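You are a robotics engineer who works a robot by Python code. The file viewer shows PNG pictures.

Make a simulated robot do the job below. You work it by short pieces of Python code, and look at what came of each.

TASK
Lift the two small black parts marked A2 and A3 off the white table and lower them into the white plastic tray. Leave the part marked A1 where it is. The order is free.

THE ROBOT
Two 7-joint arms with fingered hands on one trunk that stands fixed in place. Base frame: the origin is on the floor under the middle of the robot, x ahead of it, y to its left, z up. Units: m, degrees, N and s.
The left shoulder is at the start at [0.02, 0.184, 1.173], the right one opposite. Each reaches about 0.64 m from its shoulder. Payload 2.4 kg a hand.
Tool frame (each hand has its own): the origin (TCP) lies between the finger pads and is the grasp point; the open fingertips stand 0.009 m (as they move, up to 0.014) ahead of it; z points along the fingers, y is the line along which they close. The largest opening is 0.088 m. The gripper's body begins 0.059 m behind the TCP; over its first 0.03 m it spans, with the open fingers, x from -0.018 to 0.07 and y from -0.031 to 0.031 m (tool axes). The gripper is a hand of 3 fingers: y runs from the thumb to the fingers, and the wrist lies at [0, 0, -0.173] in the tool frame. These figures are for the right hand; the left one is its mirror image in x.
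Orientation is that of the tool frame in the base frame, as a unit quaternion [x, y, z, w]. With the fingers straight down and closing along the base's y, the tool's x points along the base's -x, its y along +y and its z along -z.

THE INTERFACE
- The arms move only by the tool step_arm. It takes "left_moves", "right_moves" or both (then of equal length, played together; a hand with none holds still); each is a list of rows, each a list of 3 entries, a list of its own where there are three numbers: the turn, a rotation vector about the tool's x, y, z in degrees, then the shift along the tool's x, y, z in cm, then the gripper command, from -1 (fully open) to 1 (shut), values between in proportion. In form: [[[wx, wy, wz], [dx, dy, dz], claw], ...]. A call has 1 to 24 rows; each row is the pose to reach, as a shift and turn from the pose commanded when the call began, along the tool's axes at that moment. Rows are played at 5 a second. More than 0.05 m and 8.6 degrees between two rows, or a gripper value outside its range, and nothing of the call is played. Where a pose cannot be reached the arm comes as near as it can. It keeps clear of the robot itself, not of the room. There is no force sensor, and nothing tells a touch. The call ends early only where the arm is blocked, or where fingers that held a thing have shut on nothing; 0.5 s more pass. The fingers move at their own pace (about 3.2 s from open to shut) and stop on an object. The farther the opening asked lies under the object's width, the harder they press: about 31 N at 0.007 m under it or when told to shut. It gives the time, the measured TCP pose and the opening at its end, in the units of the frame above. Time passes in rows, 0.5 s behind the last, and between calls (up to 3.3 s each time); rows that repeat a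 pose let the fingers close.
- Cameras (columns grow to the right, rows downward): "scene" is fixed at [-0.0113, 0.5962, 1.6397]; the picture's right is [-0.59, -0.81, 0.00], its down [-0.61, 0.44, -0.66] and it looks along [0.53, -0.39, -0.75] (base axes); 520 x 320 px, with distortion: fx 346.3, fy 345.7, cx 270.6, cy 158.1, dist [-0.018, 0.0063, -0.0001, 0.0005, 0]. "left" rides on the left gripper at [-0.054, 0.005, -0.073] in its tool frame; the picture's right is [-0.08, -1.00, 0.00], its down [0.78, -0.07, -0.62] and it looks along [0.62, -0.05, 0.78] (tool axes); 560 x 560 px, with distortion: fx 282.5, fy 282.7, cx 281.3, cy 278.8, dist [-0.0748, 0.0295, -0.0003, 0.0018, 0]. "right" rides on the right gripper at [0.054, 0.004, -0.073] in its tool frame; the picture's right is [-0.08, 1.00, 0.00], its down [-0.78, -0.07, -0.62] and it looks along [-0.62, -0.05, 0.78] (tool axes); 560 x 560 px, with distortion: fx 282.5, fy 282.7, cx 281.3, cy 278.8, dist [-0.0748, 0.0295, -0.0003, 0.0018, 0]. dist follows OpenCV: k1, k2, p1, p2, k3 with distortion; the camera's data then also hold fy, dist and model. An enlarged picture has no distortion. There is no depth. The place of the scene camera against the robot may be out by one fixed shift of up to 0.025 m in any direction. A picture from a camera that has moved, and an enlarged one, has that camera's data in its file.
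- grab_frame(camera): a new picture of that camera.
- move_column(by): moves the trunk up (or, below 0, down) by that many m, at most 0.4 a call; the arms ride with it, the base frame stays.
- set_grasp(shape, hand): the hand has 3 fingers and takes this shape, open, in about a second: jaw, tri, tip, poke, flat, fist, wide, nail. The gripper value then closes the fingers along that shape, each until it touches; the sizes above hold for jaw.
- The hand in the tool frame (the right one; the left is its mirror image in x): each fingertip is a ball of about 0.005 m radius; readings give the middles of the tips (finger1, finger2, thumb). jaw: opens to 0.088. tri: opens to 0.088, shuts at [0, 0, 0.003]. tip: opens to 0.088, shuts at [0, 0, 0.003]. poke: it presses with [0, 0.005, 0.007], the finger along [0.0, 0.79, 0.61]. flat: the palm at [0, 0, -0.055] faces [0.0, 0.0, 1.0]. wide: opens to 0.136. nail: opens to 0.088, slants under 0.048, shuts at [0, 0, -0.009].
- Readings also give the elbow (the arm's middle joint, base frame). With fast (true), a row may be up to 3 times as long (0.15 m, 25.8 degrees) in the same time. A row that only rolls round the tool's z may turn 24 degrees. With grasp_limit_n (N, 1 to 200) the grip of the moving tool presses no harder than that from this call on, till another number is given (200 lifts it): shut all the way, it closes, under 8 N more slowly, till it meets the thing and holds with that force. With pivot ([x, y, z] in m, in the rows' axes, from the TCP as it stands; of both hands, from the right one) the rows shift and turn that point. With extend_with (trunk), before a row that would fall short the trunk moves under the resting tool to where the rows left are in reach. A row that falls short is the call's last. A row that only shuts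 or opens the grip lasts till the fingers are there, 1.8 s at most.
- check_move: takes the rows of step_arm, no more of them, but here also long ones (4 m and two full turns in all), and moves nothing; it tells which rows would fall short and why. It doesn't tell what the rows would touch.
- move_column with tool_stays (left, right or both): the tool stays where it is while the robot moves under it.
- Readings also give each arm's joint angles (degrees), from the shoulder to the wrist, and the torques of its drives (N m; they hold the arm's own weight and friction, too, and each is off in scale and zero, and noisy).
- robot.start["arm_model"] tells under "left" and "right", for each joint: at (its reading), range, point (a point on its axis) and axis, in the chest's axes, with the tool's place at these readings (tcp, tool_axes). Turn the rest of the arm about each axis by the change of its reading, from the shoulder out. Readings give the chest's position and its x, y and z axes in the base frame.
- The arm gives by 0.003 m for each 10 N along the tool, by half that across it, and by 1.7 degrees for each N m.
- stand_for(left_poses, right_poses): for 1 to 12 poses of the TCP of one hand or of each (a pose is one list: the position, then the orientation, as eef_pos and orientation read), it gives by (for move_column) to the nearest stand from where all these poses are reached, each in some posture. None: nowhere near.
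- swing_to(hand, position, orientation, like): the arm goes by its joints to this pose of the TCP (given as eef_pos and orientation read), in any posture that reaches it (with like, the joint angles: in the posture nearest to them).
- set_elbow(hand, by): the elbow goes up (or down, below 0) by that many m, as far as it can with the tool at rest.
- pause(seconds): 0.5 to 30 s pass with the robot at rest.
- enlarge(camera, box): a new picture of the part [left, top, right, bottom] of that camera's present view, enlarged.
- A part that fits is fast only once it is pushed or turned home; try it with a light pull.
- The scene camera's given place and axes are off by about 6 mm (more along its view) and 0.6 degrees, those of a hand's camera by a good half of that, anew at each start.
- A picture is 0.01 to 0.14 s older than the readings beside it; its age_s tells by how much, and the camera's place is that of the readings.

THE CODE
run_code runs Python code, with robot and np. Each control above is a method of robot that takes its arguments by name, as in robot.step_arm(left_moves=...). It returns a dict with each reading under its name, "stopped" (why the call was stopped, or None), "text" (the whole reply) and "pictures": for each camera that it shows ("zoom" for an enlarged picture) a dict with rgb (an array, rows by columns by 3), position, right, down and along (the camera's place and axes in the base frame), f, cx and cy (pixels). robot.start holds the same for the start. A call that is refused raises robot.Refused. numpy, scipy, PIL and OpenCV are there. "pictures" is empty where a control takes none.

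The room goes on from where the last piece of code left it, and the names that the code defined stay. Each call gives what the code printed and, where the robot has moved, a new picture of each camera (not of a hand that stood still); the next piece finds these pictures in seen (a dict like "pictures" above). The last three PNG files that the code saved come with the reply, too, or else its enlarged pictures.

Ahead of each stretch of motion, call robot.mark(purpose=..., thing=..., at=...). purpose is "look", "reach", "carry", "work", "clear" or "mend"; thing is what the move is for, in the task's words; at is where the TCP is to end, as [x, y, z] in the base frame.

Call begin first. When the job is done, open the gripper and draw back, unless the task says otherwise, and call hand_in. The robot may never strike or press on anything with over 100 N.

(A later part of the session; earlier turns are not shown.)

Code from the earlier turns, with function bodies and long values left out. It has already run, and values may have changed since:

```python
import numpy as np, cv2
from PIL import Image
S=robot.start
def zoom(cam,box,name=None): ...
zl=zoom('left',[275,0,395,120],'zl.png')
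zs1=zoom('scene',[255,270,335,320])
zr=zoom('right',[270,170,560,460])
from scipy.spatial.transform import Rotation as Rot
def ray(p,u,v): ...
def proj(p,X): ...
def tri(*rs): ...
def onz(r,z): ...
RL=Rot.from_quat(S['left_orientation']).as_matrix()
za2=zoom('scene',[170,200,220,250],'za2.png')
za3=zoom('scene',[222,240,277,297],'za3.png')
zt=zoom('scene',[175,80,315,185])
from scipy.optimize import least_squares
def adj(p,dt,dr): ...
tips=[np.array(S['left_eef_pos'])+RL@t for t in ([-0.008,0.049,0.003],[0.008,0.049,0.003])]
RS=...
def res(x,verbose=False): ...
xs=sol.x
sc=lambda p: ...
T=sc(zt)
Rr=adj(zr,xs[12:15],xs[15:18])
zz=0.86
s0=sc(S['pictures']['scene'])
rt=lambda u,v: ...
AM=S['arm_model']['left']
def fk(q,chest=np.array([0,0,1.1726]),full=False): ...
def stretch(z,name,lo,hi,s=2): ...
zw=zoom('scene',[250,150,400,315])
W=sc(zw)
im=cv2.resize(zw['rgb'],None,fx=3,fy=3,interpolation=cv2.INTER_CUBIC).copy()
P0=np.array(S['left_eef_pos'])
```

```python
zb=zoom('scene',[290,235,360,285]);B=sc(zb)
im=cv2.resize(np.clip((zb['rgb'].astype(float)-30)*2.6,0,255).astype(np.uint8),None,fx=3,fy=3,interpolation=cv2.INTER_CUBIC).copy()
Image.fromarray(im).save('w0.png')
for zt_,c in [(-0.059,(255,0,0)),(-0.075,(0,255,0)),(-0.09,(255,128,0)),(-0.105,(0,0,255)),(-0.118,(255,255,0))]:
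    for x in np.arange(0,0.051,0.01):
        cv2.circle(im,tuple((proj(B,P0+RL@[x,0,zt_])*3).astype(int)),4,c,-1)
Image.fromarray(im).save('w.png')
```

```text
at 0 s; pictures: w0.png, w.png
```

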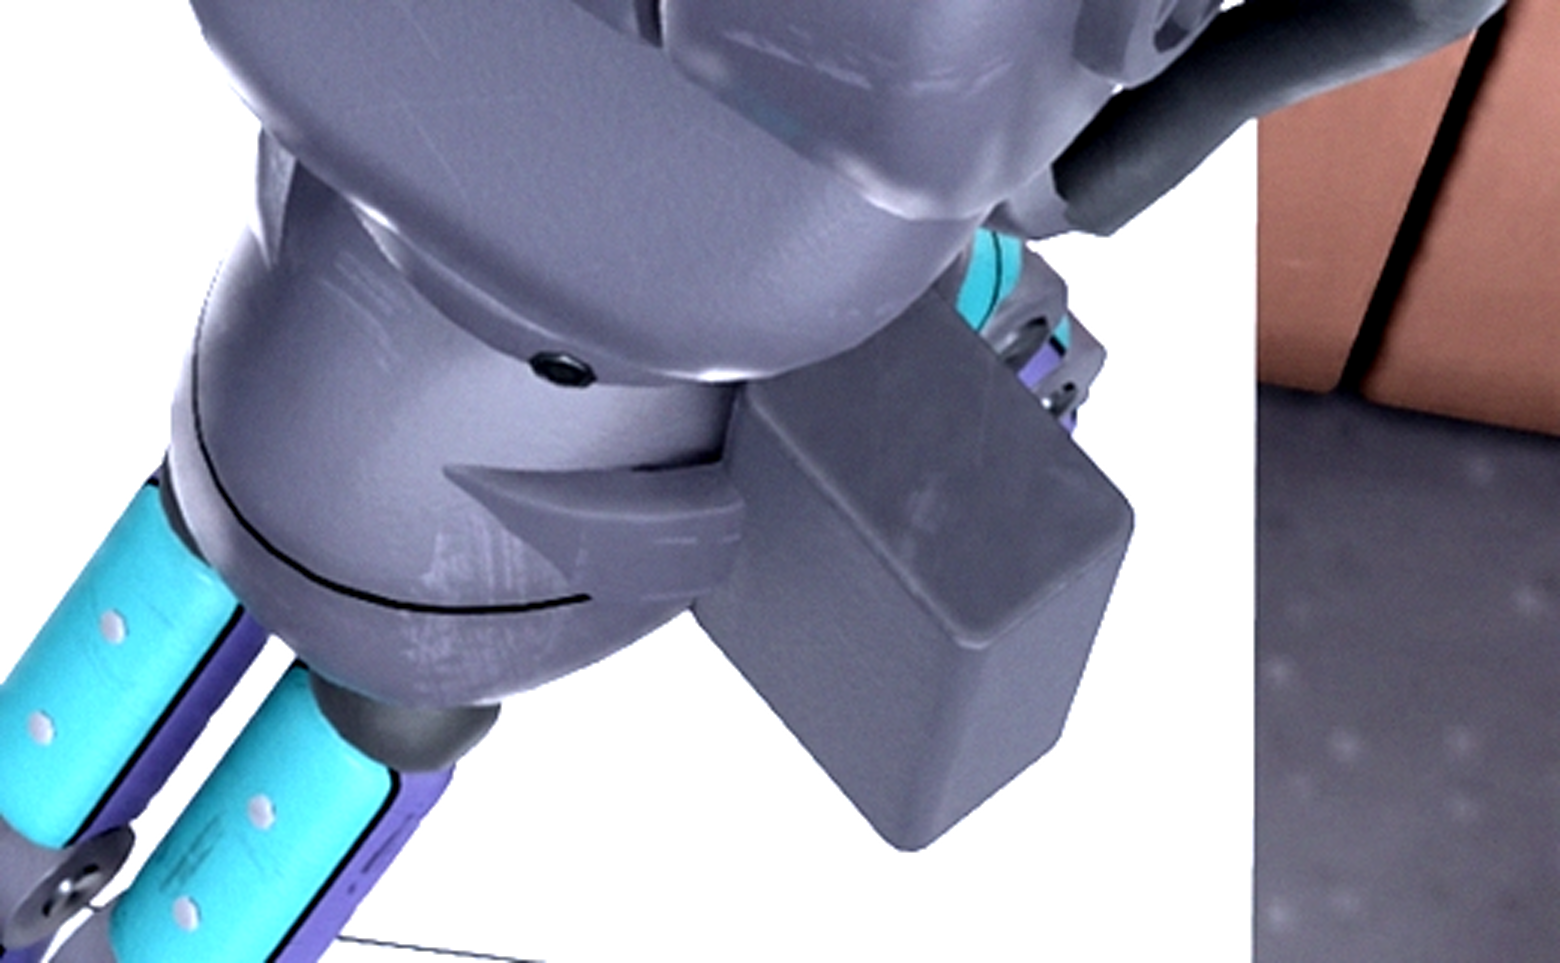

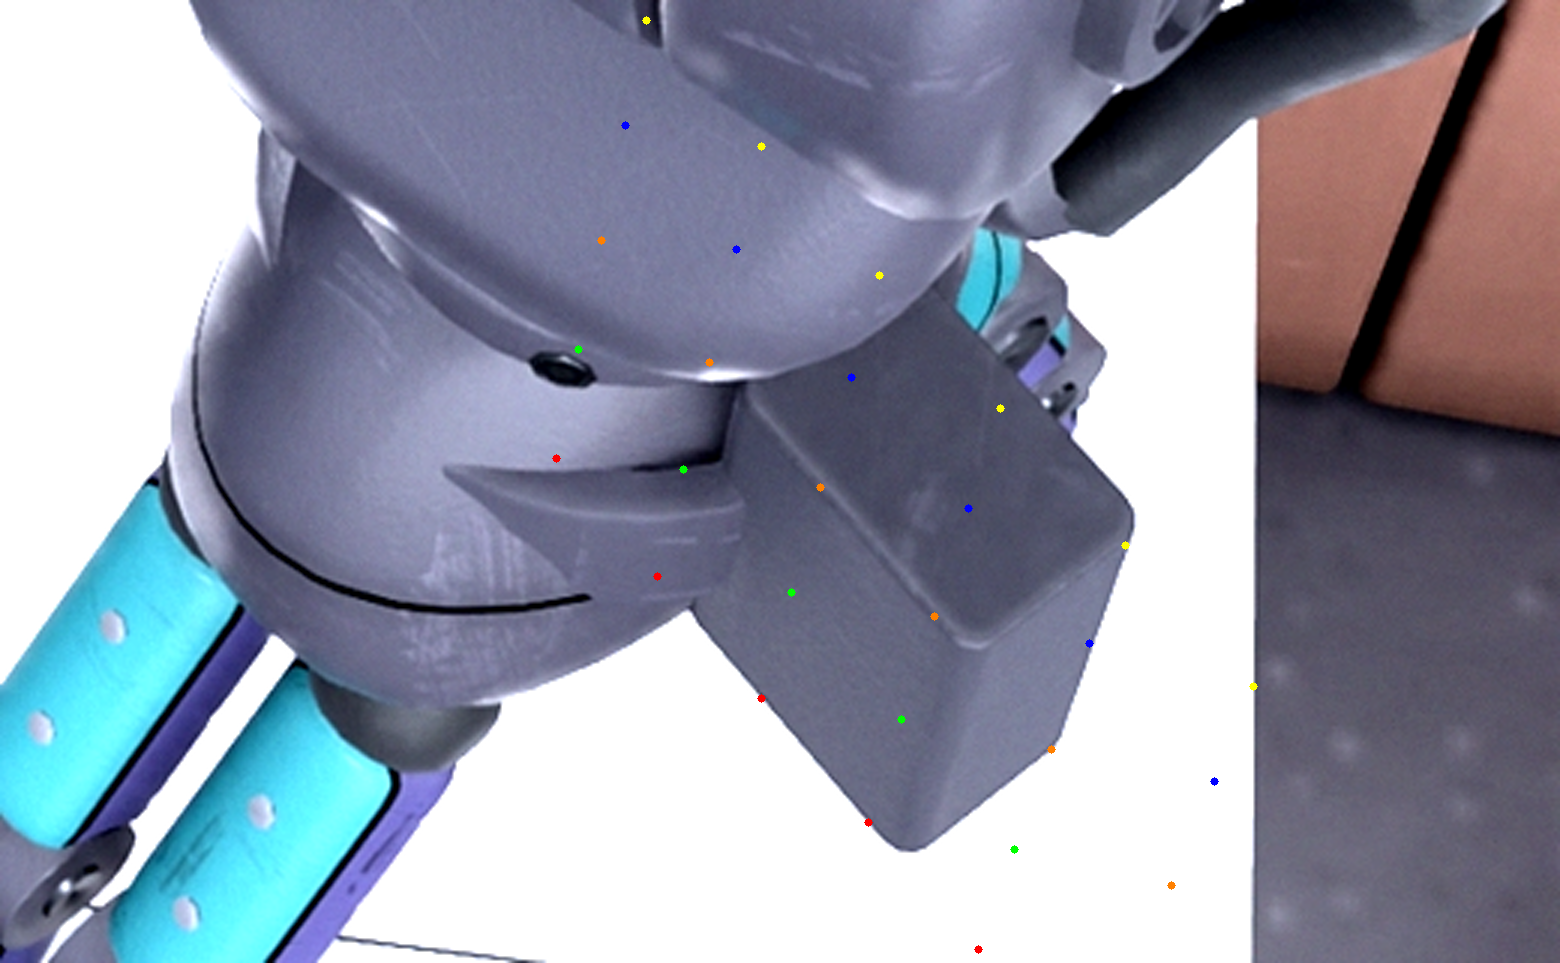

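```python
from scipy.optimize import differential_evolution
TR=dict(c=np.array([0.636,0.193]),a=np.radians(-51.5),hu=0.149,hv=0.111,rim=0.906,floor=0.841,rad=0.04,taper=0.008,lip=0.02)
def rr2(P):
    d=P[...,:2]-TR['c'];u=d@[np.cos(TR['a']),np.sin(TR['a'])];v=d@[-np.sin(TR['a']),np.cos(TR['a'])]
    qx=np.abs(u)-TR['hu']+TR['rad'];qy=np.abs(v)-TR['hv']+TR['rad']
    return np.hypot(np.maximum(qx,0),np.maximum(qy,0))+np.minimum(np.maximum(qx,qy),0)-TR['rad']
def segd(p,a,b):
    a=np.array(a);b=np.array(b);t=np.clip(((p-a)@(b-a))/((b-a)@(b-a)),0,1);return np.linalg.norm(p-a-t[...,None]*(b-a),axis=-1)
def traysd(P):
    p=np.stack([rr2(P),P[...,2]],-1)
    d=np.minimum(segd(p,(-TR['taper'],TR['floor']),(0,TR['rim'])),segd(p,(0,TR['rim']),(TR['lip']+0.012,TR['rim'])))
    ins=(p[...,1]<TR['rim'])&(p[...,0]>-TR['taper']*(TR['rim']-p[...,1])/0.065)&(p[...,0]<0.032)
    return np.where(ins,-d,d)
def ori(h,t,lean=0):
    return (Rot.from_euler('z',h,degrees=True)*Rot.from_euler('x',lean,degrees=True)*Rot.from_euler('y',-t,degrees=True)*Rot.from_quat([0,1,0,0]))
def handsph(w):
    L=[]
    for x,s in((0.008,1),(-0.008,1),(0,-1)):
        a=np.array([x,s*(w/2+0.005),0.003,0.006]);m=np.array([x,s*max(w/2+0.001,0.036),-0.025,0.009]);b=np.array([x,s*0.021,-0.059,0.009])
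        L+=[a,(2*a+m)/3,(a+2*m)/3,m,(2*m+b)/3,(m+2*b)/3,b]
    for z in(-0.07,-0.085):
        for y in(-0.014,0,0.014):L.append([0,y,z,0.019])
    for z in np.linspace(-0.08,-0.115,5):
        for y in(-0.004,0.004):L.append([0.036,y,z,0.003])
    L+=[[0,0,-0.11,0.026],[0,0,-0.135,0.036],[0,0,-0.173,0.048],[-0.058,0.005,-0.078,0.014]]
    return np.array(L)
def boxsd(P,c,h,hx,hy,z0):
    d=P-np.array([c[0],c[1],z0+0.018]);ch,sh=np.cos(np.radians(h)),np.sin(np.radians(h))
    q=np.abs(np.stack([d[:,0]*ch+d[:,1]*sh,-d[:,0]*sh+d[:,1]*ch,d[:,2]],-1))-[hx,hy,0.018]
    return np.linalg.norm(np.maximum(q,0),axis=1)+np.minimum(q.max(1),0)
def outline(c,h,hx,hy,z):
    s=np.linspace(-1,1,5);p=np.array([(a*hx,b*hy) for a in s for b in s if abs(a)==1 or abs(b)==1]);ch,sh=np.cos(np.radians(h)),np.sin(np.radians(h))
    return np.c_[c[0]+p[:,0]*ch-p[:,1]*sh,c[1]+p[:,0]*sh+p[:,1]*ch,np.full(len(p),z)]
SH=np.array([0.0195,0.184]);HS={'L':handsph(0.094),'S':handsph(0.068)};DIM={'L':(0.0275,0.041),'S':(0.041,0.0275)}
def place(k,r,az,h,t,off):
    hd=np.array([np.cos(np.radians(h)),np.sin(np.radians(h))])
    xy=SH+r*np.array([np.cos(np.radians(az)),np.sin(np.radians(az))])+0.173*np.sin(np.radians(t))*hd
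    P=np.r_[xy,TR['floor']+0.024];H=P+HS[k][:,:3]@ori(h,t).as_matrix().T
    return P,H,xy+off*hd
def clear(x,ks,offs,v=False):
    A=place(ks[0],*x[:4],offs[0]);Bb=place(ks[1],*x[4:],offs[1]);o=[]
    for k,(P,H,c),h in zip(ks,(A,Bb),(x[2],x[6])):
        o+=[(traysd(H)-HS[k][:,3]).min(),(-rr2(outline(c,h,*DIM[k],0))-0.012).min()]
    o+=[(boxsd(Bb[1],A[2],x[2],*DIM[ks[0]],TR['floor'])-HS[ks[1]][:,3]).min(),boxsd(outline(Bb[2],x[6],*DIM[ks[1]],TR['floor']+0.018),A[2],x[2],*DIM[ks[0]],TR['floor']).min(),boxsd(outline(A[2],x[2],*DIM[ks[0]],TR['floor']+0.018),Bb[2],x[6],*DIM[ks[1]],TR['floor']).min()]
    if v:print(ks,offs,x.round(3),'\n  ',A[0],Bb[0],np.array(o))
    return -min(o)
import time
for ks,offs in((('L','S'),(0.005,0)),(('S','L'),(0.012,0)),(('L','L'),(0.005,0))):
    t0=time.time()
    s=differential_evolution(clear,[(0.44,0.455),(-15,20),(-50,40),(20,50)]*2,args=(ks,offs),maxiter=70,popsize=10,seed=1,polish=False)
    clear(s.x,ks,offs,True);print(time.time()-t0)
```

```text
('L', 'S') (0.005, 0) [  0.455   4.78  -20.027  49.72    0.453  -0.1    35.095  29.414] 
   [0.5968 0.1767 0.865 ] [0.5416 0.2321 0.865 ] [0.0071 0.0115 0.008  0.0069 0.0095 0.0103 0.0076]
2.8857998847961426
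('S', 'L') (0.012, 0) [  0.454   4.259 -13.941  49.978   0.453  10.226 -20.186  30.996] 
   [0.6011 0.1858 0.865 ] [0.549  0.2337 0.865 ] [0.0068 0.0277 0.006  0.0062 0.0313 0.0067 0.0061]
2.9004549980163574
('L', 'L') (0.005, 0) [ 0.455  3.027 21.596 49.949  0.454 -0.58  28.048 27.966] 
   [0.5969 0.2568 0.865 ] [0.5453 0.2175 0.865 ] [0.0088 0.017  0.0092 0.0088 0.0313 0.0102 0.0095]
2.9007391929626465
at 0 s; pictures: none, as the robot has not moved
```

```python
for r in (0.44,0.45,0.454,0.457,0.46,0.463):
    P,_,_=place('L',r,3,10,45,0)
    o=robot.stand_for(left_poses=[list(P)+list(ori(10,45).as_quat())]);print(r,P,o['text'])
for n,P,h,t in(('A2',[0.472,0.494,0.848],57,30),('A2',[0.472,0.494,0.848],57,35),('A2',[0.472,0.494,0.848],57,40),('A2',[0.472,0.494,0.848],57,48),('A3',[0.292,0.449,0.848],-17,30),('A3',[0.292,0.449,0.848],-17,48),('A3',[0.292,0.449,0.848],73,30)):
    o=robot.stand_for(left_poses=[list(P)+list(ori(h,t).as_quat())]);print(n,h,t,o['text'])
for ks,offs in((('L','S'),(0.008,0)),(('S','L'),(0.015,0)),(('L','L'),(0.008,0))):
  for seed in (1,2,3):
    s=differential_evolution(clear,[(0.453,0.454),(-15,20),(-50,40),(35,52),(0.453,0.454),(-15,20),(-50,40),(20 if ks[0]=='L' else 38,52)],args=(ks,offs),maxiter=130,popsize=10,seed=seed,polish=False)
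    clear(s.x,ks,offs,True)
```

```text
0.44 [0.5794 0.2283 0.865 ] by: -0.2
0.45 [0.5894 0.2288 0.865 ] by: None
0.454 [0.5933 0.229  0.865 ] by: None
0.457 [0.5963 0.2292 0.865 ] by: None
0.46 [0.5993 0.2293 0.865 ] by: None
0.463 [0.6023 0.2295 0.865 ] by: None
A2 57 30 by: None
A2 57 35 by: None
A2 57 40 by: None
A2 57 48 by: -0.2
A3 -17 30 by: -0.1
A3 -17 48 by: -0.1
A3 73 30 by: 0.0
('L', 'S') (0.008, 0) [  0.454   4.994 -20.969  51.967   0.454   7.056  15.122  51.664] 
   [0.599  0.1748 0.865 ] [0.601  0.2752 0.865 ] [0.0071 0.0135 0.0071 0.0094 0.0072 0.0243 0.0243]
('L', 'S') (0.008, 0) [  0.454   5.385 -20.816  51.976   0.454   0.6    32.472  28.931] 
   [0.5988 0.1782 0.865 ] [0.544  0.2337 0.865 ] [0.0087 0.0154 0.0086 0.0087 0.0132 0.0092 0.0086]
('L', 'S') (0.008, 0) [  0.454   4.864 -20.987  51.985   0.453   9.718 -22.918  30.495] 
   [0.5991 0.1737 0.865 ] [0.5472 0.2263 0.865 ] [0.0065 0.0129 0.0068 0.0065 0.0414 0.0067 0.0065]
('S', 'L') (0.015, 0) [  0.454   5.687 -26.64   48.558   0.454   6.197  13.432  51.985] 
   [0.5871 0.1708 0.865 ] [0.6034 0.2647 0.865 ] [0.0057 0.011  0.0057 0.0118 0.0057 0.0146 0.0151]
('S', 'L') (0.015, 0) [  0.454   5.877 -27.35   48.656   0.454   7.087  10.6    51.856] 
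   [0.5865 0.1708 0.865 ] [0.6037 0.265  0.865 ] [0.0057 0.0107 0.0056 0.0114 0.0056 0.0149 0.015 ]
('S', 'L') (0.015, 0) [  0.454   7.091  15.111  51.932   0.454   4.978 -20.974  51.986] 
   [0.6014 0.2755 0.865 ] [0.599  0.1746 0.865 ] [0.007  0.0124 0.007  0.0093 0.007  0.02   0.02  ]
('L', 'L') (0.008, 0) [ 0.454  4.406 16.346 51.68   0.454  1.209 19.831 27.968] 
   [0.6022 0.2571 0.865 ] [0.5497 0.2211 0.865 ] [0.011  0.0205 0.0098 0.0098 0.0297 0.0123 0.0122]
('L', 'L') (0.008, 0) [ 0.453  3.615 17.863 51.694  0.454  1.382 19.043 27.967] 
   [0.601  0.2542 0.865 ] [0.5501 0.2214 0.865 ] [0.0121 0.022  0.0098 0.0098 0.0256 0.0111 0.011 ]
('L', 'L') (0.008, 0) [ 0.454  4.682 14.762 50.983  0.454  1.364 19.132 27.947] 
   [0.6015 0.2553 0.865 ] [0.5499 0.2214 0.865 ] [0.012  0.0214 0.0098 0.0098 0.0286 0.0101 0.0098]
at 0 s; pictures: scene
```

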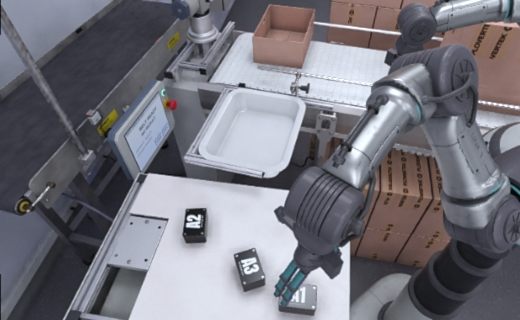

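```python
def rows_from(P0,R0,poses):
    return [[[float(a) for a in (R0.inv()*R).as_rotvec(degrees=True)],[float(a) for a in R0.inv().apply(np.array(P)-P0)*100],float(g)] for P,R,g in poses]
Pc=np.array(S['left_eef_pos']);Rc=Rot.from_quat(S['left_orientation'])
for r in (0.44,0.445,0.45,0.454,0.458,0.462,0.47):
    P,_,_=place('L',r,15,20,45,0);P[2]=1.1726-0.173*np.cos(np.radians(45))
    o=robot.check_move(left_moves=rows_from(Pc,Rc,[([0.35,0.42,1.1],ori(20,45),-1),(P,ori(20,45),-1)]));print(r,P,o['text'])
```

```text
0.44 [0.5595 0.3397 1.0503] every row is in reach
left fingertips at the last pose, as now bent (base frame): [[0.55, 0.387, 1.055], [0.539, 0.383, 1.044], [0.578, 0.292, 1.049]]
0.445 [0.5643 0.341  1.0503] every row is in reach
left fingertips at the last pose, as now bent (base frame): [[0.555, 0.388, 1.055], [0.544, 0.385, 1.044], [0.583, 0.293, 1.049]]
0.45 [0.5691 0.3423 1.0503] every row is in reach
left fingertips at the last pose, as now bent (base frame): [[0.56, 0.39, 1.055], [0.549, 0.386, 1.044], [0.588, 0.295, 1.049]]
0.454 [0.573  0.3433 1.0503] every row is in reach
left fingertips at the last pose, as now bent (base frame): [[0.564, 0.391, 1.055], [0.553, 0.387, 1.044], [0.592, 0.296, 1.049]]
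0.458 [0.5768 0.3444 1.0503] every row is in reach
left fingertips at the last pose, as now bent (base frame): [[0.568, 0.392, 1.055], [0.557, 0.388, 1.044], [0.596, 0.297, 1.049]]
0.462 [0.5807 0.3454 1.0503] every row is in reach
left fingertips at the last pose, as now bent (base frame): [[0.571, 0.393, 1.055], [0.561, 0.389, 1.044], [0.6, 0.298, 1.049]]
0.47 [0.5884 0.3475 1.0503] left hand would fall short: row 2 (row 2: the arm is stretched; short by 0.007 m and 0.0 degrees; no clear posture reaches the last pose from here; with extend_with the robot looks for a place from which the rows are in reach)
left fingertips at the last pose, as now bent (base frame): [[0.579, 0.395, 1.055], [0.568, 0.391, 1.044], [0.607, 0.3, 1.049]]
at 0 s; pictures: scene
```

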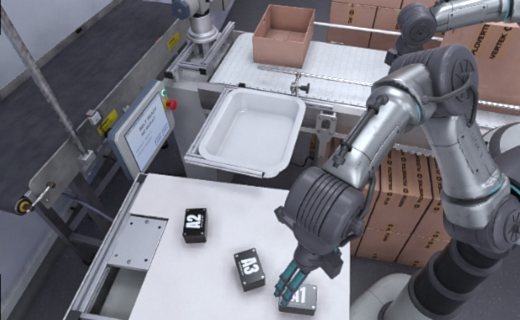

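```python
def toolray(p,uv,P,R):
    o,d=ray(p,*uv);return R.inv().apply(o-P),R.inv().apply(d)
def onx(r,x):
    o,d=r;return o+d*(x-o[0])/d[0]
L0=S['pictures']['left']
for n,uv,x in(('th base',(432,480),0),('th k1',(466,335),-0.008),('th k2',(456,282),-0.007),('th tip',(437,273),0),('th inner',(421,275),0),('th inner',(421,310),0),('th inner',(415,355),0),('th inner',(400,400),0),('th inner',(383,440),0),('f base',(140,475),-0.008),('f k1',(93,290),-0.016),('f k2',(106,236),-0.015),('f tip',(125,228),-0.008)):
    print(n,onx(toolray(L0,uv,Pc,Rc),x))
zoom('left',[360,230,520,480],'th.png');zoom('left',[40,190,220,480],'fi.png')
```

```text
th base [ 0.     -0.025  -0.0589]
th k1 [-0.008  -0.0412 -0.0322]
th k2 [-0.007  -0.0502 -0.0105]
th tip [ 0.     -0.0536  0.0034]
th inner [ 0.     -0.0469  0.0016]
th inner [-0.     -0.0399 -0.016 ]
th inner [ 0.     -0.0319 -0.0322]
th inner [ 0.     -0.0241 -0.0442]
th inner [ 0.     -0.0181 -0.0524]
f base [-0.008   0.0215 -0.0615]
f k1 [-0.016   0.0396 -0.0332]
f k2 [-0.015   0.048  -0.0114]
f tip [-0.008   0.0521  0.0053]
at 0 s; pictures: th.png, fi.png
```

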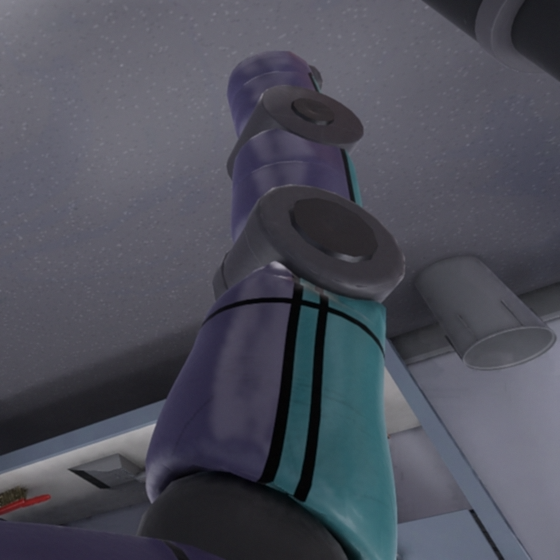

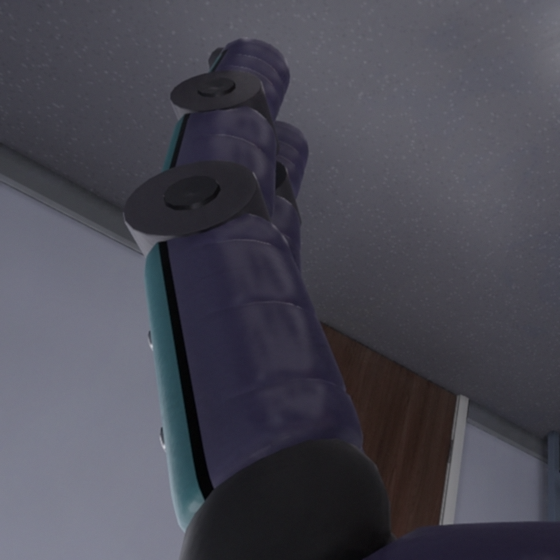

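```python
for ks,offs,t1,t2 in((('L','S'),(0.004,0),(35,45),(20,50)),(('L','L'),(0.004,0),(35,45),(20,50)),(('L','S'),(0.004,0),(35,48),(20,50)),(('L','L'),(0.004,0),(35,48),(20,50)),(('S','L'),(0.018,0.003),(35,52),(35,45))):
  best=None
  for seed in (1,2,3):
    s=differential_evolution(clear,[(0.457,0.458),(-15,20),(-50,40),t1,(0.457,0.458),(-15,20),(-50,40),t2],args=(ks,offs),maxiter=90,popsize=9,seed=seed,polish=False)
    if best is None or s.fun<best.fun:best=s
  clear(best.x,ks,offs,True)
```

```text
('L', 'S') (0.004, 0) [  0.458   3.207 -15.612  44.918   0.458   7.494  14.037  49.975] 
   [0.5944 0.1768 0.865 ] [0.6018 0.2758 0.865 ] [0.0071 0.0093 0.0071 0.0089 0.0072 0.0218 0.0196]
('L', 'L') (0.004, 0) [  0.458   4.018 -17.346  44.87    0.457  10.528 -22.64   29.966] 
   [0.5928 0.1797 0.865 ] [0.5487 0.2343 0.865 ] [0.0073 0.0098 0.0073 0.0065 0.0322 0.0075 0.007 ]
('L', 'S') (0.004, 0) [  0.458   3.742 -17.989  47.715   0.458   7.301  14.627  49.791] 
   [0.5981 0.1744 0.865 ] [0.6016 0.2756 0.865 ] [0.0073 0.0105 0.0073 0.0092 0.0073 0.0232 0.0223]
('L', 'L') (0.004, 0) [ 0.458  3.955 18.985 47.985  0.457 -1.766 34.224 27.448] 
   [0.5979 0.2574 0.865 ] [0.5424 0.2148 0.865 ] [0.0088 0.0164 0.0088 0.0088 0.0357 0.0109 0.0089]
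('S', 'L') (0.018, 0.003) [  0.457   6.464  18.029  51.891   0.458   3.166 -15.449  44.964] 
   [0.6034 0.2776 0.865 ] [0.5946 0.1767 0.865 ] [0.0071 0.007  0.007  0.0089 0.007  0.0231 0.023 ]
at 0 s; pictures: none, as the robot has not moved
```

```python
from scipy.spatial.transform import Slerp
from scipy.interpolate import PchipInterpolator
def meas(o): return np.array(o['left_eef_pos']),Rot.from_quat(o['left_orientation'])
def path(wps,step=0.035,astep=6.5,nmin=3):
    P=np.array([w[0] for w in wps],float);Rs=Rot.concatenate([w[1] for w in wps]);g=np.array([w[2] for w in wps],float)
    d=[max(np.linalg.norm(P[i+1]-P[i])/step,np.degrees((Rs[i].inv()*Rs[i+1]).magnitude())/astep,1e-3) for i in range(len(P)-1)]
    s=np.r_[0,np.cumsum(d)];n=int(min(24,max(nmin,np.ceil(s[-1]*1.3))))
    v=np.minimum(1,np.minimum(np.arange(1,n+1),np.arange(n,0,-1))/3.);u=np.minimum(np.cumsum(v)/v.sum()*s[-1],s[-1])
    return list(zip(PchipInterpolator(s,P)(u),Slerp(s,Rs)(u),np.interp(u,s,g)))
def show(o):
    print('stopped',o['stopped']);
    for k in('clock','left_eef_pos','left_orientation','left_gripper_width','left_fingertips','left_joint angles','left_joint torques','left_elbow','chest position','right_eef_pos'):print(k,o.get(k))
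def go(wps,step=0.035,astep=6.5,nmin=3,**kw):
    global CMD,last
    ps=path([CMD]+wps,step,astep,nmin);rows=rows_from(CMD[0],CMD[1],ps)
    c=robot.check_move(left_moves=rows)
    if 'every row is in reach' not in c['text']:
        print('NOT MOVED',c['text']);return None
    last=robot.step_arm(left_moves=rows,**kw);CMD=(np.array(ps[-1][0]),ps[-1][1],ps[-1][2]);show(last)
    P,R=meas(last);print(len(rows),'rows; err',P-CMD[0],(R*CMD[1].inv()).as_rotvec(degrees=True));return last
hd=lambda h:np.array([np.cos(np.radians(h)),np.sin(np.radians(h)),0])
G2=np.array([0.472,0.494,0.848])
robot.mark(purpose='reach',thing='black part A2',at=[float(a) for a in G2])
robot.set_grasp(shape='wide',hand='left')
o=robot.move_column(by=-0.16);show(o)
CMD=(*meas(o),-1)
pre=G2-0.025*hd(57)+[0,0,0.065]
go([(pre,ori(57,46),-0.62)])
```

```text
stopped None
clock 3.4
left_eef_pos [0.1088, 0.4509, 1.007]
left_orientation [-0.001, 1.0, 0.0, 0.0]
left_gripper_width 0.1358
left_fingertips [[-0.008, 0.0721, -0.012], [0.0073, 0.0722, -0.0124], [-0.0007, -0.0729, -0.0136]]
left_joint angles [144.9, 6.0, -95.4, 103.1, 36.5, -77.6, -15.7]
left_joint torques [3.31, -2.28, -1.41, -1.91, 0.12, 0.09, -0.06]
left_elbow [0.1523, 0.235, 1.2044]
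chest position [-0.0002, 0.0005, 1.0128]
right_eef_pos [0.3254, 0.0194, 0.974]
stopped None
clock 6.9
left_eef_pos [0.4601, 0.4727, 0.9133]
left_orientation [-0.438, 0.81, 0.188, 0.342]
left_gripper_width 0.1115
left_fingertips [[-0.0077, 0.0614, -0.0028], [0.0089, 0.0597, -0.0044], [-0.0003, -0.0613, -0.0052]]
left_joint angles [100.5, -4.4, -77.3, 65.6, 77.8, -37.9, 86.4]
left_joint torques [9.57, -0.28, -2.66, -0.99, 0.01, 0.19, -0.03]
left_elbow [0.2589, 0.1906, 1.0519]
chest position [-0.0001, 0.0004, 1.0126]
right_eef_pos [0.3254, 0.0193, 0.9735]
15 rows; err [ 0.0017 -0.0003  0.0003] [ 0.101   0.2738 -0.0754]
at 7 s; pictures: scene, right, left
```

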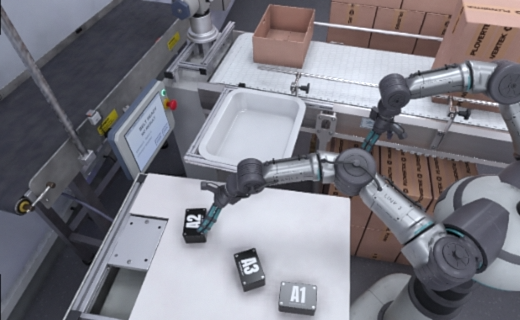

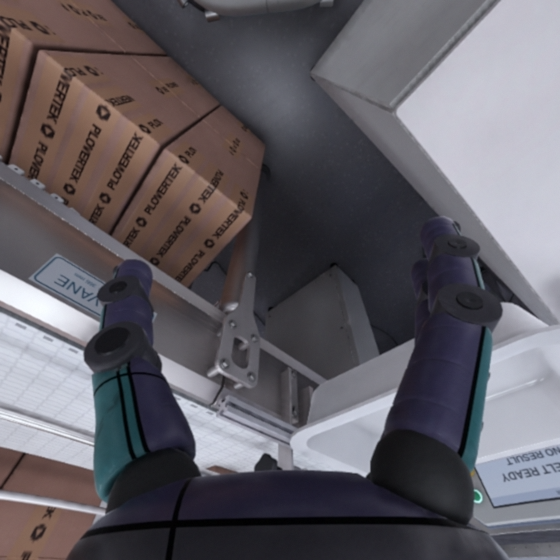

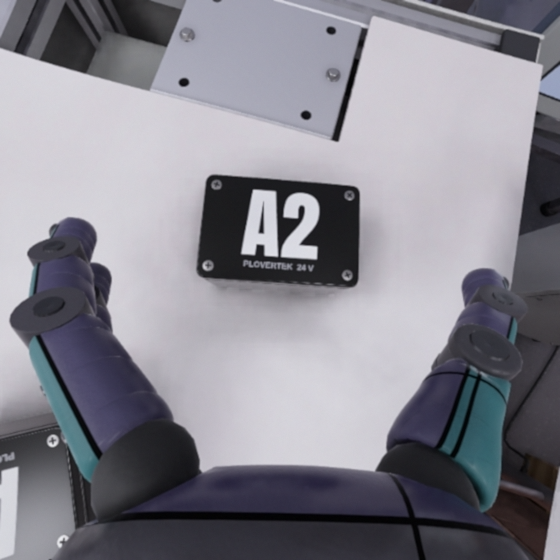

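```python
st1=last;seen1=dict(seen)
l2=zoom('left',[170,130,390,350]);Image.fromarray(l2['rgb']).resize((1120,1120),Image.LANCZOS).save('l2.png')
r2=zoom('right',[280,240,560,520]);Image.fromarray(r2['rgb']).resize((1120,1120),Image.LANCZOS).save('r2.png')
s2=zoom('scene',[170,155,290,250]);Image.fromarray(s2['rgb']).resize((1560,963),Image.LANCZOS).save('s2.png')
sa1=zoom('scene',[272,275,327,320])
```

```text
at 7 s; pictures: l2.png, r2.png, s2.png
```

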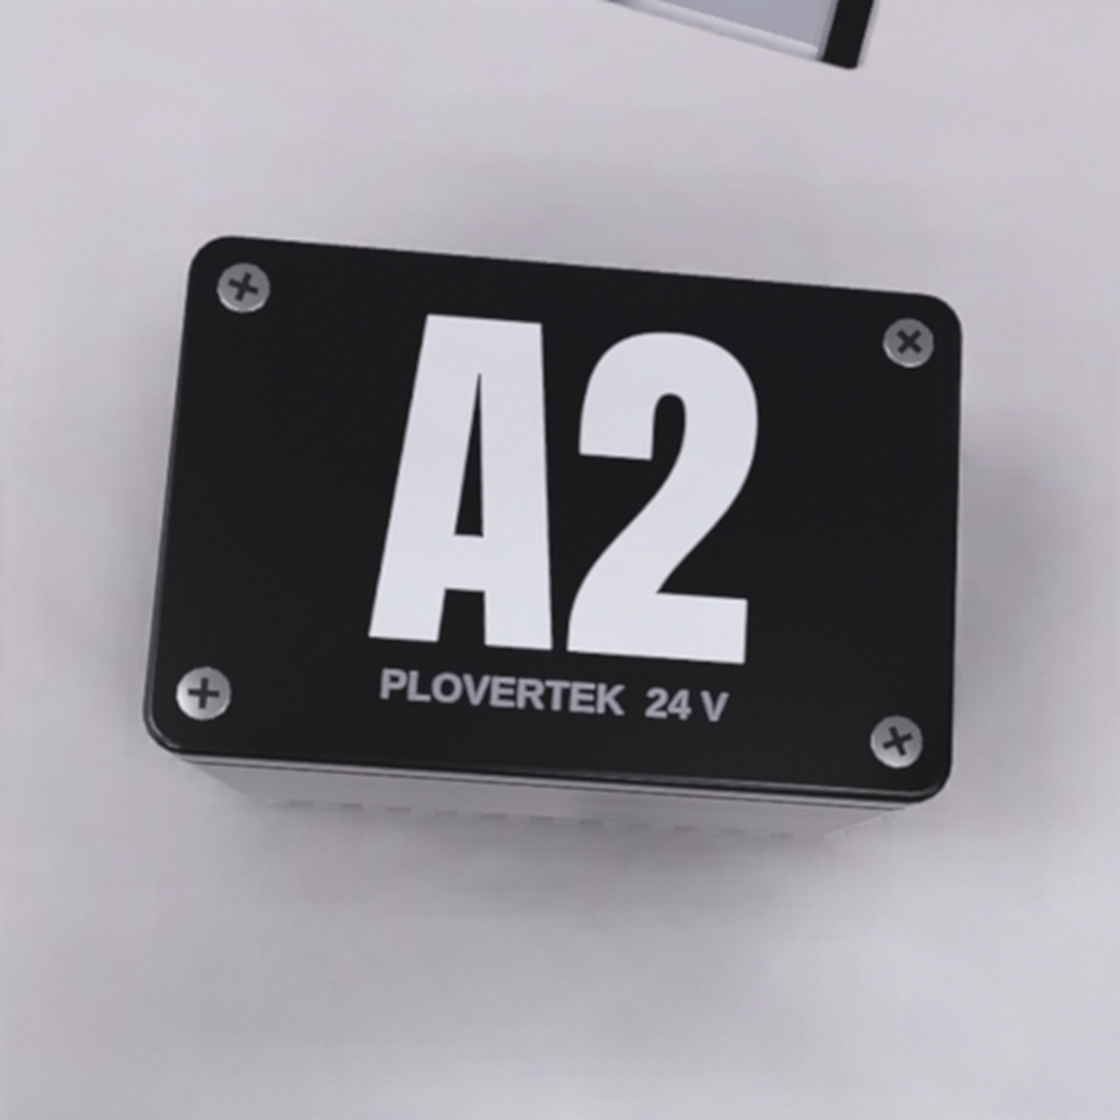

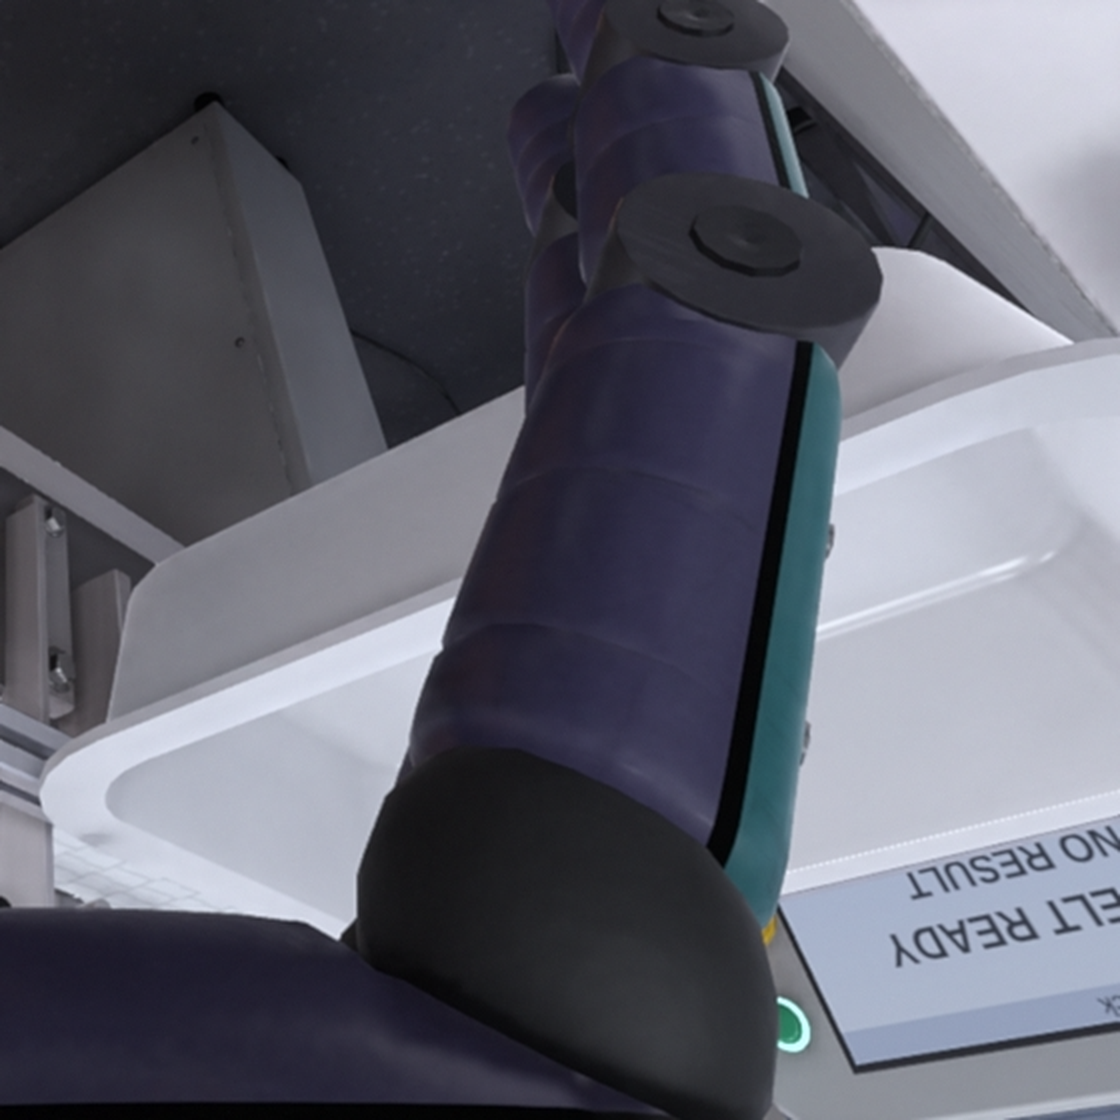

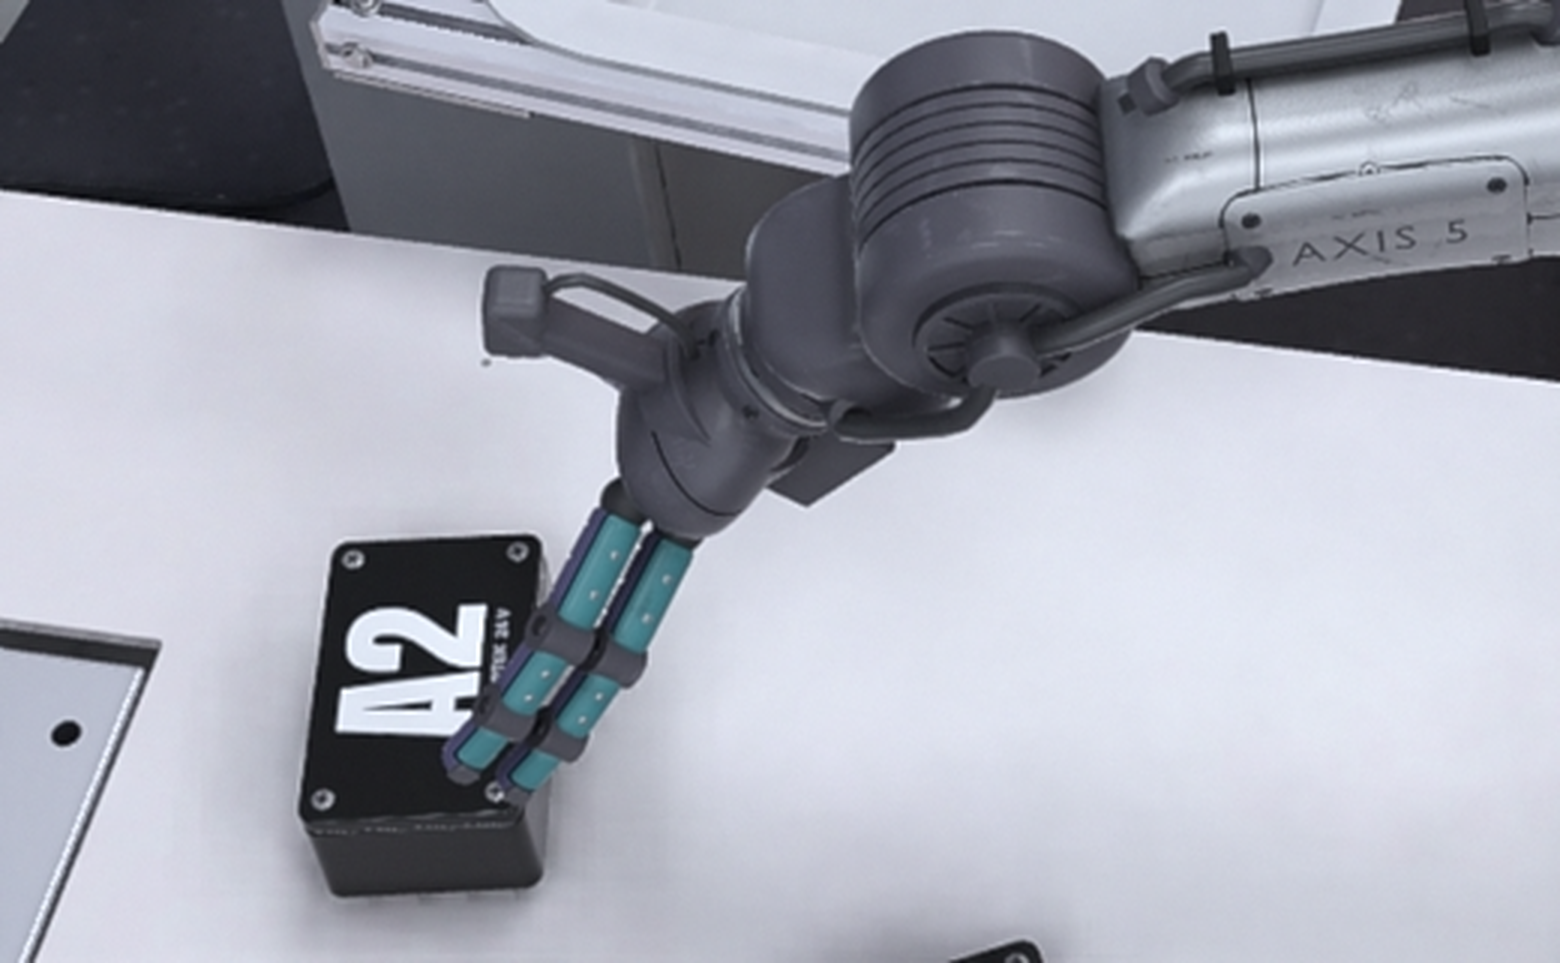

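```python
def adjc(p,x):
    M=np.array([p['right'],p['down'],p['along']]).T
    return adj(p,M@x[:3],M@x[3:6])
def up(uv,s): return (np.array(uv,float)+0.5)/s-0.5
def screws(c,a,b,z):
    e=np.array([np.cos(c[2]),np.sin(c[2]),0]);n=np.array([-e[1],e[0],0]);C=np.array([c[0],c[1],z])
    return [C-a/2*e+b/2*n,C+a/2*e+b/2*n,C+a/2*e-b/2*n,C-a/2*e-b/2*n] # TL TR BR BL
P1,R1=meas(st1)
OBS=[('l',zl,0,[(272,20),(435,319),(291,457),(121,192)],1.5),('s',zs1,0,[None,up((767,226),2),up((756,476),2),None],0.8),
('l',l2,1,[up(q,2) for q in[(244,287),(908,342),(897,741),(203,692)]],1.),('s',za2,1,[(194,217),(214,66),(318,61),(305,212)],0.8),
('s',za3,2,[(282,57),(332,207),(231,241),(186,88)],0.8),('l',seen1['left'],2,[None,None,None,(53,440)],1.5)]
KN=[('s',zs1,tips[0],up((297,318),2),6),('s',zs1,tips[1],up((390,440),2),6),
('s',s2,P1+R1.apply([-0.008,0.0605,-0.004]),up((466,757),3),2),('s',s2,P1+R1.apply([0.008,0.0605,-0.004]),up((517,779),3),2),
('l',L0,Pc+Rc.apply([0,-0.05,0.003]),(437,272),3),('l',L0,tips[0],(125,227),3),
('l',seen1['left'],P1+R1.apply([0,-0.0613,-0.0045]),(481,286),3),('l',seen1['left'],P1+R1.apply([-0.008,0.0605,-0.004]),(77,236),3)]
Pr=np.array(S['right_eef_pos']);Rrr=Rot.from_quat(S['right_orientation'])
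KN+=[('r',S['pictures']['right'],Pr+Rrr.apply([0,-0.05,0.003]),(135,276),3),('r',S['pictures']['right'],Pr+Rrr.apply([0.008,0.049,0.003]),(439,233),3)]
DOT=[(zw,up((507,421),3),L0),(s2,up((486,362),3),seen1['left'])]
FREE=[[('r',zr,a),('s',zt,b)] for a,b in RS[1:]]+[[('l',seen1['left'],(306,115)),('s',za2,(32,175))],[('r',zr,up((80,524),2)),('r',r2,up((54,519),2))],[('r',zr,up((209,329),2)),('r',r2,up((195,141),2))]]
def cam(x,k,p): return adj(p,x[:3],x[3:6]) if k=='s' else adjc(p,x[6:12] if k=='l' else x[12:18])
def res2(x,v=False):
    r=list(x[:3]/0.014)+list(x[3:6]/0.007)+list(x[6:9]/0.003)+list(x[9:12]/0.005)+list(x[12:15]/0.003)+list(x[15:18]/0.005)
    for k,p,i,uvs,sg in OBS:
        c=cam(x,k,p)
        for X,uv in zip(screws(x[21+3*i:24+3*i],*x[18:21]),uvs):
            if uv is not None:r+=list((proj(c,X)-uv)/sg)
    for k,p,X,uv,sg in KN:r+=list((proj(cam(x,k,p),X)-uv)/sg)
    for p,uv,l in DOT:r+=list((proj(cam(x,'s',p),cam(x,'l',l)['position'])-uv)/DS)
    for f in FREE:
        X,e=tri(*[ray(cam(x,k,p),*uv) for k,p,uv in f])
        for k,p,uv in f:r+=list(proj(cam(x,k,p),X)-uv)
        if v:print(X,np.round(e,4))
    return np.array(r)
x0=np.r_[xs[:6],np.zeros(12),0.069,0.043,0.86,0.174,0.40,np.radians(-133.5),0.472,0.494,np.radians(-33),0.292,0.449,np.radians(163)]
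for DS in(50,1.5):
    sol=least_squares(res2,x0,x_scale=0.01);X=sol.x;sd=np.sqrt(np.diag(np.linalg.inv(sol.jac.T@sol.jac)))
    print(sol.cost,X[:18],'\n',X[18:],np.degrees(X[23::3]),'\n',sd[18:]);print(res2(X,True).round(1))
```

```text
7.854158560027846 [-0.0032  0.0074 -0.0038  0.0085 -0.0022 -0.0002 -0.001   0.0013  0.0035
  0.0035  0.0016  0.0018  0.0008  0.0002  0.001  -0.0021 -0.0018  0.0017] 
 [ 0.0697  0.0428  0.8606  0.1723  0.4005 -2.328   0.4748  0.4968 -0.5798
  0.2927  0.4505  2.8432] [-133.3847  -33.2183  162.9042] 
 [0.0003 0.0002 0.0009 0.001  0.0008 0.0048 0.0005 0.0004 0.003  0.0006
 0.0005 0.0046]
[0.6525 0.4137 0.8992] [0.0001 0.0001]
[0.6742 0.3863 0.8993] [0.0002 0.0002]
[0.8344 0.1869 0.8982] [0.0002 0.0002]
[0.8543 0.1603 0.8997] [0.0001 0.0001]
[0.5443 0.5758 0.8138] [0.0001 0.0001]
[0.681  0.0086 0.7821] [0.0005 0.0005]
[0.9877 0.161  0.1446] [0.0012 0.0012]
[-0.2  0.5 -0.3  1.2 -0.3 -0.  -0.3  0.4  1.2  0.7  0.3  0.4  0.3  0.1
  0.3 -0.4 -0.4  0.3 -0.2 -0.5  0.7  0.1  0.1  0.5 -0.3  0.   0.2 -0.2
 -0.2  0.4  0.1 -0.3 -0.2  0.1 -0.6 -0.   0.7  0.4  0.8  0.5 -0.2 -0.6
  0.1 -0.3 -0.8  0.2 -0.3  0.4 -0.3 -0.1  0.3 -0.2  0.  -0.2 -0.3  0.5
  0.4 -0.4  0.3 -0.1 -0.1 -0.2  0.7 -0.1 -0.5 -0.7  1.1  0.1 -0.4  0.1
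 -0.3 -0.4  0.2 -0.2 -0.1 -0.1  0.3  0.2  0.2  0.  -0.1  0.2  0.1  0.2
 -0.1  0.2  0.1  0.3  0.  -0.2  0.  -0.1  0.  -0.1  0.  -0.1  0.1 -0.1
  0.2  0.3 -0.5  0.   0.7  0.  -0.5  0.1  0.6 -0.1]
42.88374259528575 [-0.0096  0.0018 -0.0093  0.0144 -0.0119  0.001  -0.0016  0.0002  0.0017
 -0.0024  0.002  -0.0003  0.0008  0.0001  0.001  -0.0034 -0.002   0.0022] 
 [ 0.0695  0.0425  0.8626  0.172   0.4017 -2.3258  0.4741  0.4969 -0.5781
  0.2919  0.4509  2.8427] [-133.2601  -33.125   162.8759] 
 [0.0002 0.0002 0.0008 0.0009 0.0007 0.0047 0.0005 0.0004 0.003  0.0006
 0.0005 0.0046]
[0.6528 0.4135 0.8998] [0.0001 0.0001]
[0.6746 0.3861 0.8999] [0.0002 0.0002]
[0.8354 0.1868 0.8987] [0.0001 0.0001]
[0.8555 0.1602 0.9001] [0.0001 0.0001]
[0.5435 0.5757 0.8159] [0.0007 0.0007]
[0.6818 0.0084 0.7823] [0.0005 0.0005]
[0.9902 0.161  0.1438] [0.0012 0.0012]
[-0.7  0.1 -0.7  2.1 -1.7  0.1 -0.5  0.1  0.6 -0.5  0.4 -0.1  0.3  0.
  0.3 -0.7 -0.4  0.4 -0.4 -0.7  0.5  0.1  0.1  0.3 -0.4 -0.1  0.4 -0.4
  0.1  0.6 -0.   0.  -0.2  0.5 -0.9  0.3  0.8  0.6  0.4  0.6 -0.4 -0.2
 -0.5 -0.6 -1.6 -0.4 -0.1  0.  -0.3 -0.2  0.   0.   0.1 -0.2 -0.8  0.4
 -2.1 -1.6 -2.1 -1.2 -0.7 -0.2  0.3 -0.1 -1.  -0.1  2.7  0.9 -1.2  0.6
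  1.8  0.4  0.2 -0.2 -0.1 -0.2  3.1  2.8  3.9 -0.8 -0.1  0.1  0.1  0.2
 -0.   0.2  0.1  0.3  0.  -0.1  0.  -0.1  0.  -0.1  0.  -0.   0.7 -0.8
  1.2  1.4 -0.5  0.   0.7  0.  -0.5  0.1  0.6 -0.1]
at 7 s; pictures: none, as the robot has not moved
```

```python
DS=50;X=least_squares(res2,x0,x_scale=0.01).x
C=lambda k,p:cam(X,k,p)
c2=np.r_[X[24:26],0.86];e=np.array([np.cos(X[26]),np.sin(X[26]),0]);n=np.array([-e[1],e[0],0])
for q in[(167,500),(957,550),(580,264),(550,775)]:
    d=onz(ray(C('l',l2),*up(q,2)),0.859)-c2;print(d@e,d@n)
for z in(0.82,0.824,0.828):
    print(z,[((onz(ray(C('s',za2),*q),z)-c2)@e).round(4) for q in[(220,279),(315,273)]],(onz(ray(C('l',l2),*up((540,815),2)),z)-c2)@n)
for a,b in(((807,505),(910,848)),((893,448),(980,645))):
    print('block',tri(toolray(C('s',s2),up(a,3),P1,R1),toolray(C('s',zb),up(b,3),Pc,Rc)))
ev=np.array([-np.sin(TR['a']),np.cos(TR['a']),0]);eu=np.array([np.cos(TR['a']),np.sin(TR['a']),0]);tc=np.r_[TR['c'],0]
def line(name,ax,obs,zs):
    print(name)
    for z in zs: print(' ',z,[np.array([(onz(ray(C(k,p),*up(q,s)),z)-tc)@ax for q in qs]) for k,p,s,qs in obs])
line('outer bottom',ev,[('r',zr,2,[(165,505),(563,247)]),('r',r2,2,[(190,545),(524,386)])],(0.83,0.835,0.84,0.845))
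line('near inner',ev,[('r',zr,2,[(180,590)]),('r',r2,2,[(170,754),(440,648)]),('s',zt,3,[(1125,715),(1268,285)])],(0.90,0.905,0.91))
line('far inner',ev,[('r',zr,2,[(420,818)]),('s',zt,3,[(655,170),(435,580)])],(0.90,0.905,0.91))
line('left inner',eu,[('r',zr,2,[(800,335),(925,535)]),('s',zt,3,[(520,693),(950,788)])],(0.90,0.905,0.91))
line('right inner',eu,[('r',zr,2,[(140,695),(310,812)]),('s',zt,3,[(1200,185),(790,111)])],(0.90,0.905,0.91))
line('fillet',ev,[('r',zr,2,[(385,698),(540,627)]),('r',r2,2,[(825,631),(1020,567)]),('s',zt,3,[(715,320),(530,685)])],(0.835,0.84,0.845))
```

```text
-0.04082322545145016 -0.0014871024967470596
0.0412242216101815 -0.00036713047171736554
-0.0002438297109586077 0.027815797024415435
9.885721249821548e-06 -0.027057492037405102
0.82 [np.float64(-0.0406), np.float64(-0.04)] -0.027427169007407857
0.824 [np.float64(-0.0427), np.float64(-0.0421)] -0.02781142842637964
0.828 [np.float64(-0.0448), np.float64(-0.0442)] -0.028195687845351453
block (array([ 0.0361,  0.0046, -0.0706]), [0.001300867463192117, 0.0013008674631921407])
block (array([ 0.0363,  0.0043, -0.1011]), [0.0010491667995208632, 0.0010491667995208764])
outer bottom
  0.83 [array([-0.0956, -0.0953]), array([-0.0909, -0.0903])]
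  0.835 [array([-0.0995, -0.0993]), array([-0.0978, -0.0973])]
  0.84 [array([-0.1034, -0.1032]), array([-0.1048, -0.1043])]
  0.845 [array([-0.1074, -0.1072]), array([-0.1117, -0.1112])]
near inner
  0.9 [array([-0.1081]), array([-0.1004, -0.1022]), array([-0.1097, -0.1092])]
  0.905 [array([-0.1128]), array([-0.1104, -0.1121]), array([-0.1107, -0.1101])]
  0.91 [array([-0.1174]), array([-0.1204, -0.1221]), array([-0.1117, -0.1111])]
far inner
  0.9 [array([0.1181]), array([0.1191, 0.1179])]
  0.905 [array([0.1097]), array([0.1166, 0.1154])]
  0.91 [array([0.1013]), array([0.114 , 0.1129])]
left inner
  0.9 [array([-0.1456, -0.1472]), array([-0.1433, -0.1453])]
  0.905 [array([-0.1447, -0.1463]), array([-0.1473, -0.1493])]
  0.91 [array([-0.1439, -0.1455]), array([-0.1512, -0.1532])]
right inner
  0.9 [array([0.1515, 0.1508]), array([0.149 , 0.1513])]
  0.905 [array([0.1474, 0.1468]), array([0.1431, 0.1453])]
  0.91 [array([0.1433, 0.1427]), array([0.1371, 0.1394])]
fillet
  0.835 [array([0.1031, 0.1069]), array([0.1168, 0.1173]), array([0.1003, 0.1008])]
  0.84 [array([0.0964, 0.1001]), array([0.1047, 0.1052]), array([0.0981, 0.0986])]
  0.845 [array([0.0897, 0.0934]), array([0.0926, 0.0931]), array([0.0959, 0.0964])]
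at 7 s; pictures: none, as the robot has not moved
```

```python
G2=np.array([0.4748,0.4968,0.848])
robot.mark(purpose='reach',thing='black part A2',at=[float(a) for a in G2])
go([(G2+[0,0,0.02]-0.004*hd(57),ori(56.8,46),-0.52),(G2-[0.001,0,0],ori(56.8,46),-0.48)],step=0.016)
def grip(g,n=1,**kw):
    global CMD,last
    last=robot.step_arm(left_moves=[[[0,0,0],[0,0,0],g]]*n,**kw);CMD=(CMD[0],CMD[1],g);show(last);return last
if last['stopped'] is None and np.linalg.norm(meas(last)[0]-G2)<0.004:
    lpre=robot.grab_frame(camera='left')['pictures']['left'];Image.fromarray(lpre['rgb']).save('lpre.png')
    grip(1,grasp_limit_n=20)
s3=zoom('scene',[170,180,260,250]);Image.fromarray(s3['rgb']).resize((1040,642),Image.LANCZOS).save('s3.png')
```

```text
stopped None
clock 8.5
left_eef_pos [0.4734, 0.4967, 0.847]
left_orientation [-0.436, 0.811, 0.184, 0.344]
left_gripper_width 0.1027
left_fingertips [[-0.0083, 0.055, -0.0001], [0.0085, 0.0564, -0.0011], [0.0002, -0.0564, -0.0009]]
left_joint angles [88.3, 4.9, -79.3, 49.6, 81.8, -35.1, 93.9]
left_joint torques [10.37, -0.64, -2.2, -0.37, -0.04, 0.15, -0.04]
left_elbow [0.2573, 0.2312, 1.0013]
chest position [-0.0002, 0.0003, 1.0123]
right_eef_pos [0.3246, 0.0201, 0.972]
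6 rows; err [-0.0004 -0.0001 -0.001 ] [-0.1119 -0.0306 -0.3113]
stopped None
clock 9.2
left_eef_pos [0.4749, 0.4954, 0.8491]
left_orientation [-0.436, 0.811, 0.183, 0.345]
left_gripper_width 0.0827
left_fingertips [[-0.0079, 0.0455, 0.0038], [0.0082, 0.0475, 0.0019], [0.0003, -0.0467, 0.0024]]
left_joint angles [88.5, 4.8, -79.2, 49.7, 81.8, -35.1, 93.7]
left_joint torques [7.71, -0.43, -1.06, 0.34, -0.05, -0.5, -0.09]
left_elbow [0.2576, 0.2304, 1.0003]
chest position [-0.0004, -0.0, 1.0126]
right_eef_pos [0.3244, 0.0197, 0.9723]
at 9 s; pictures: scene, left, lpre.png, s3.png
```

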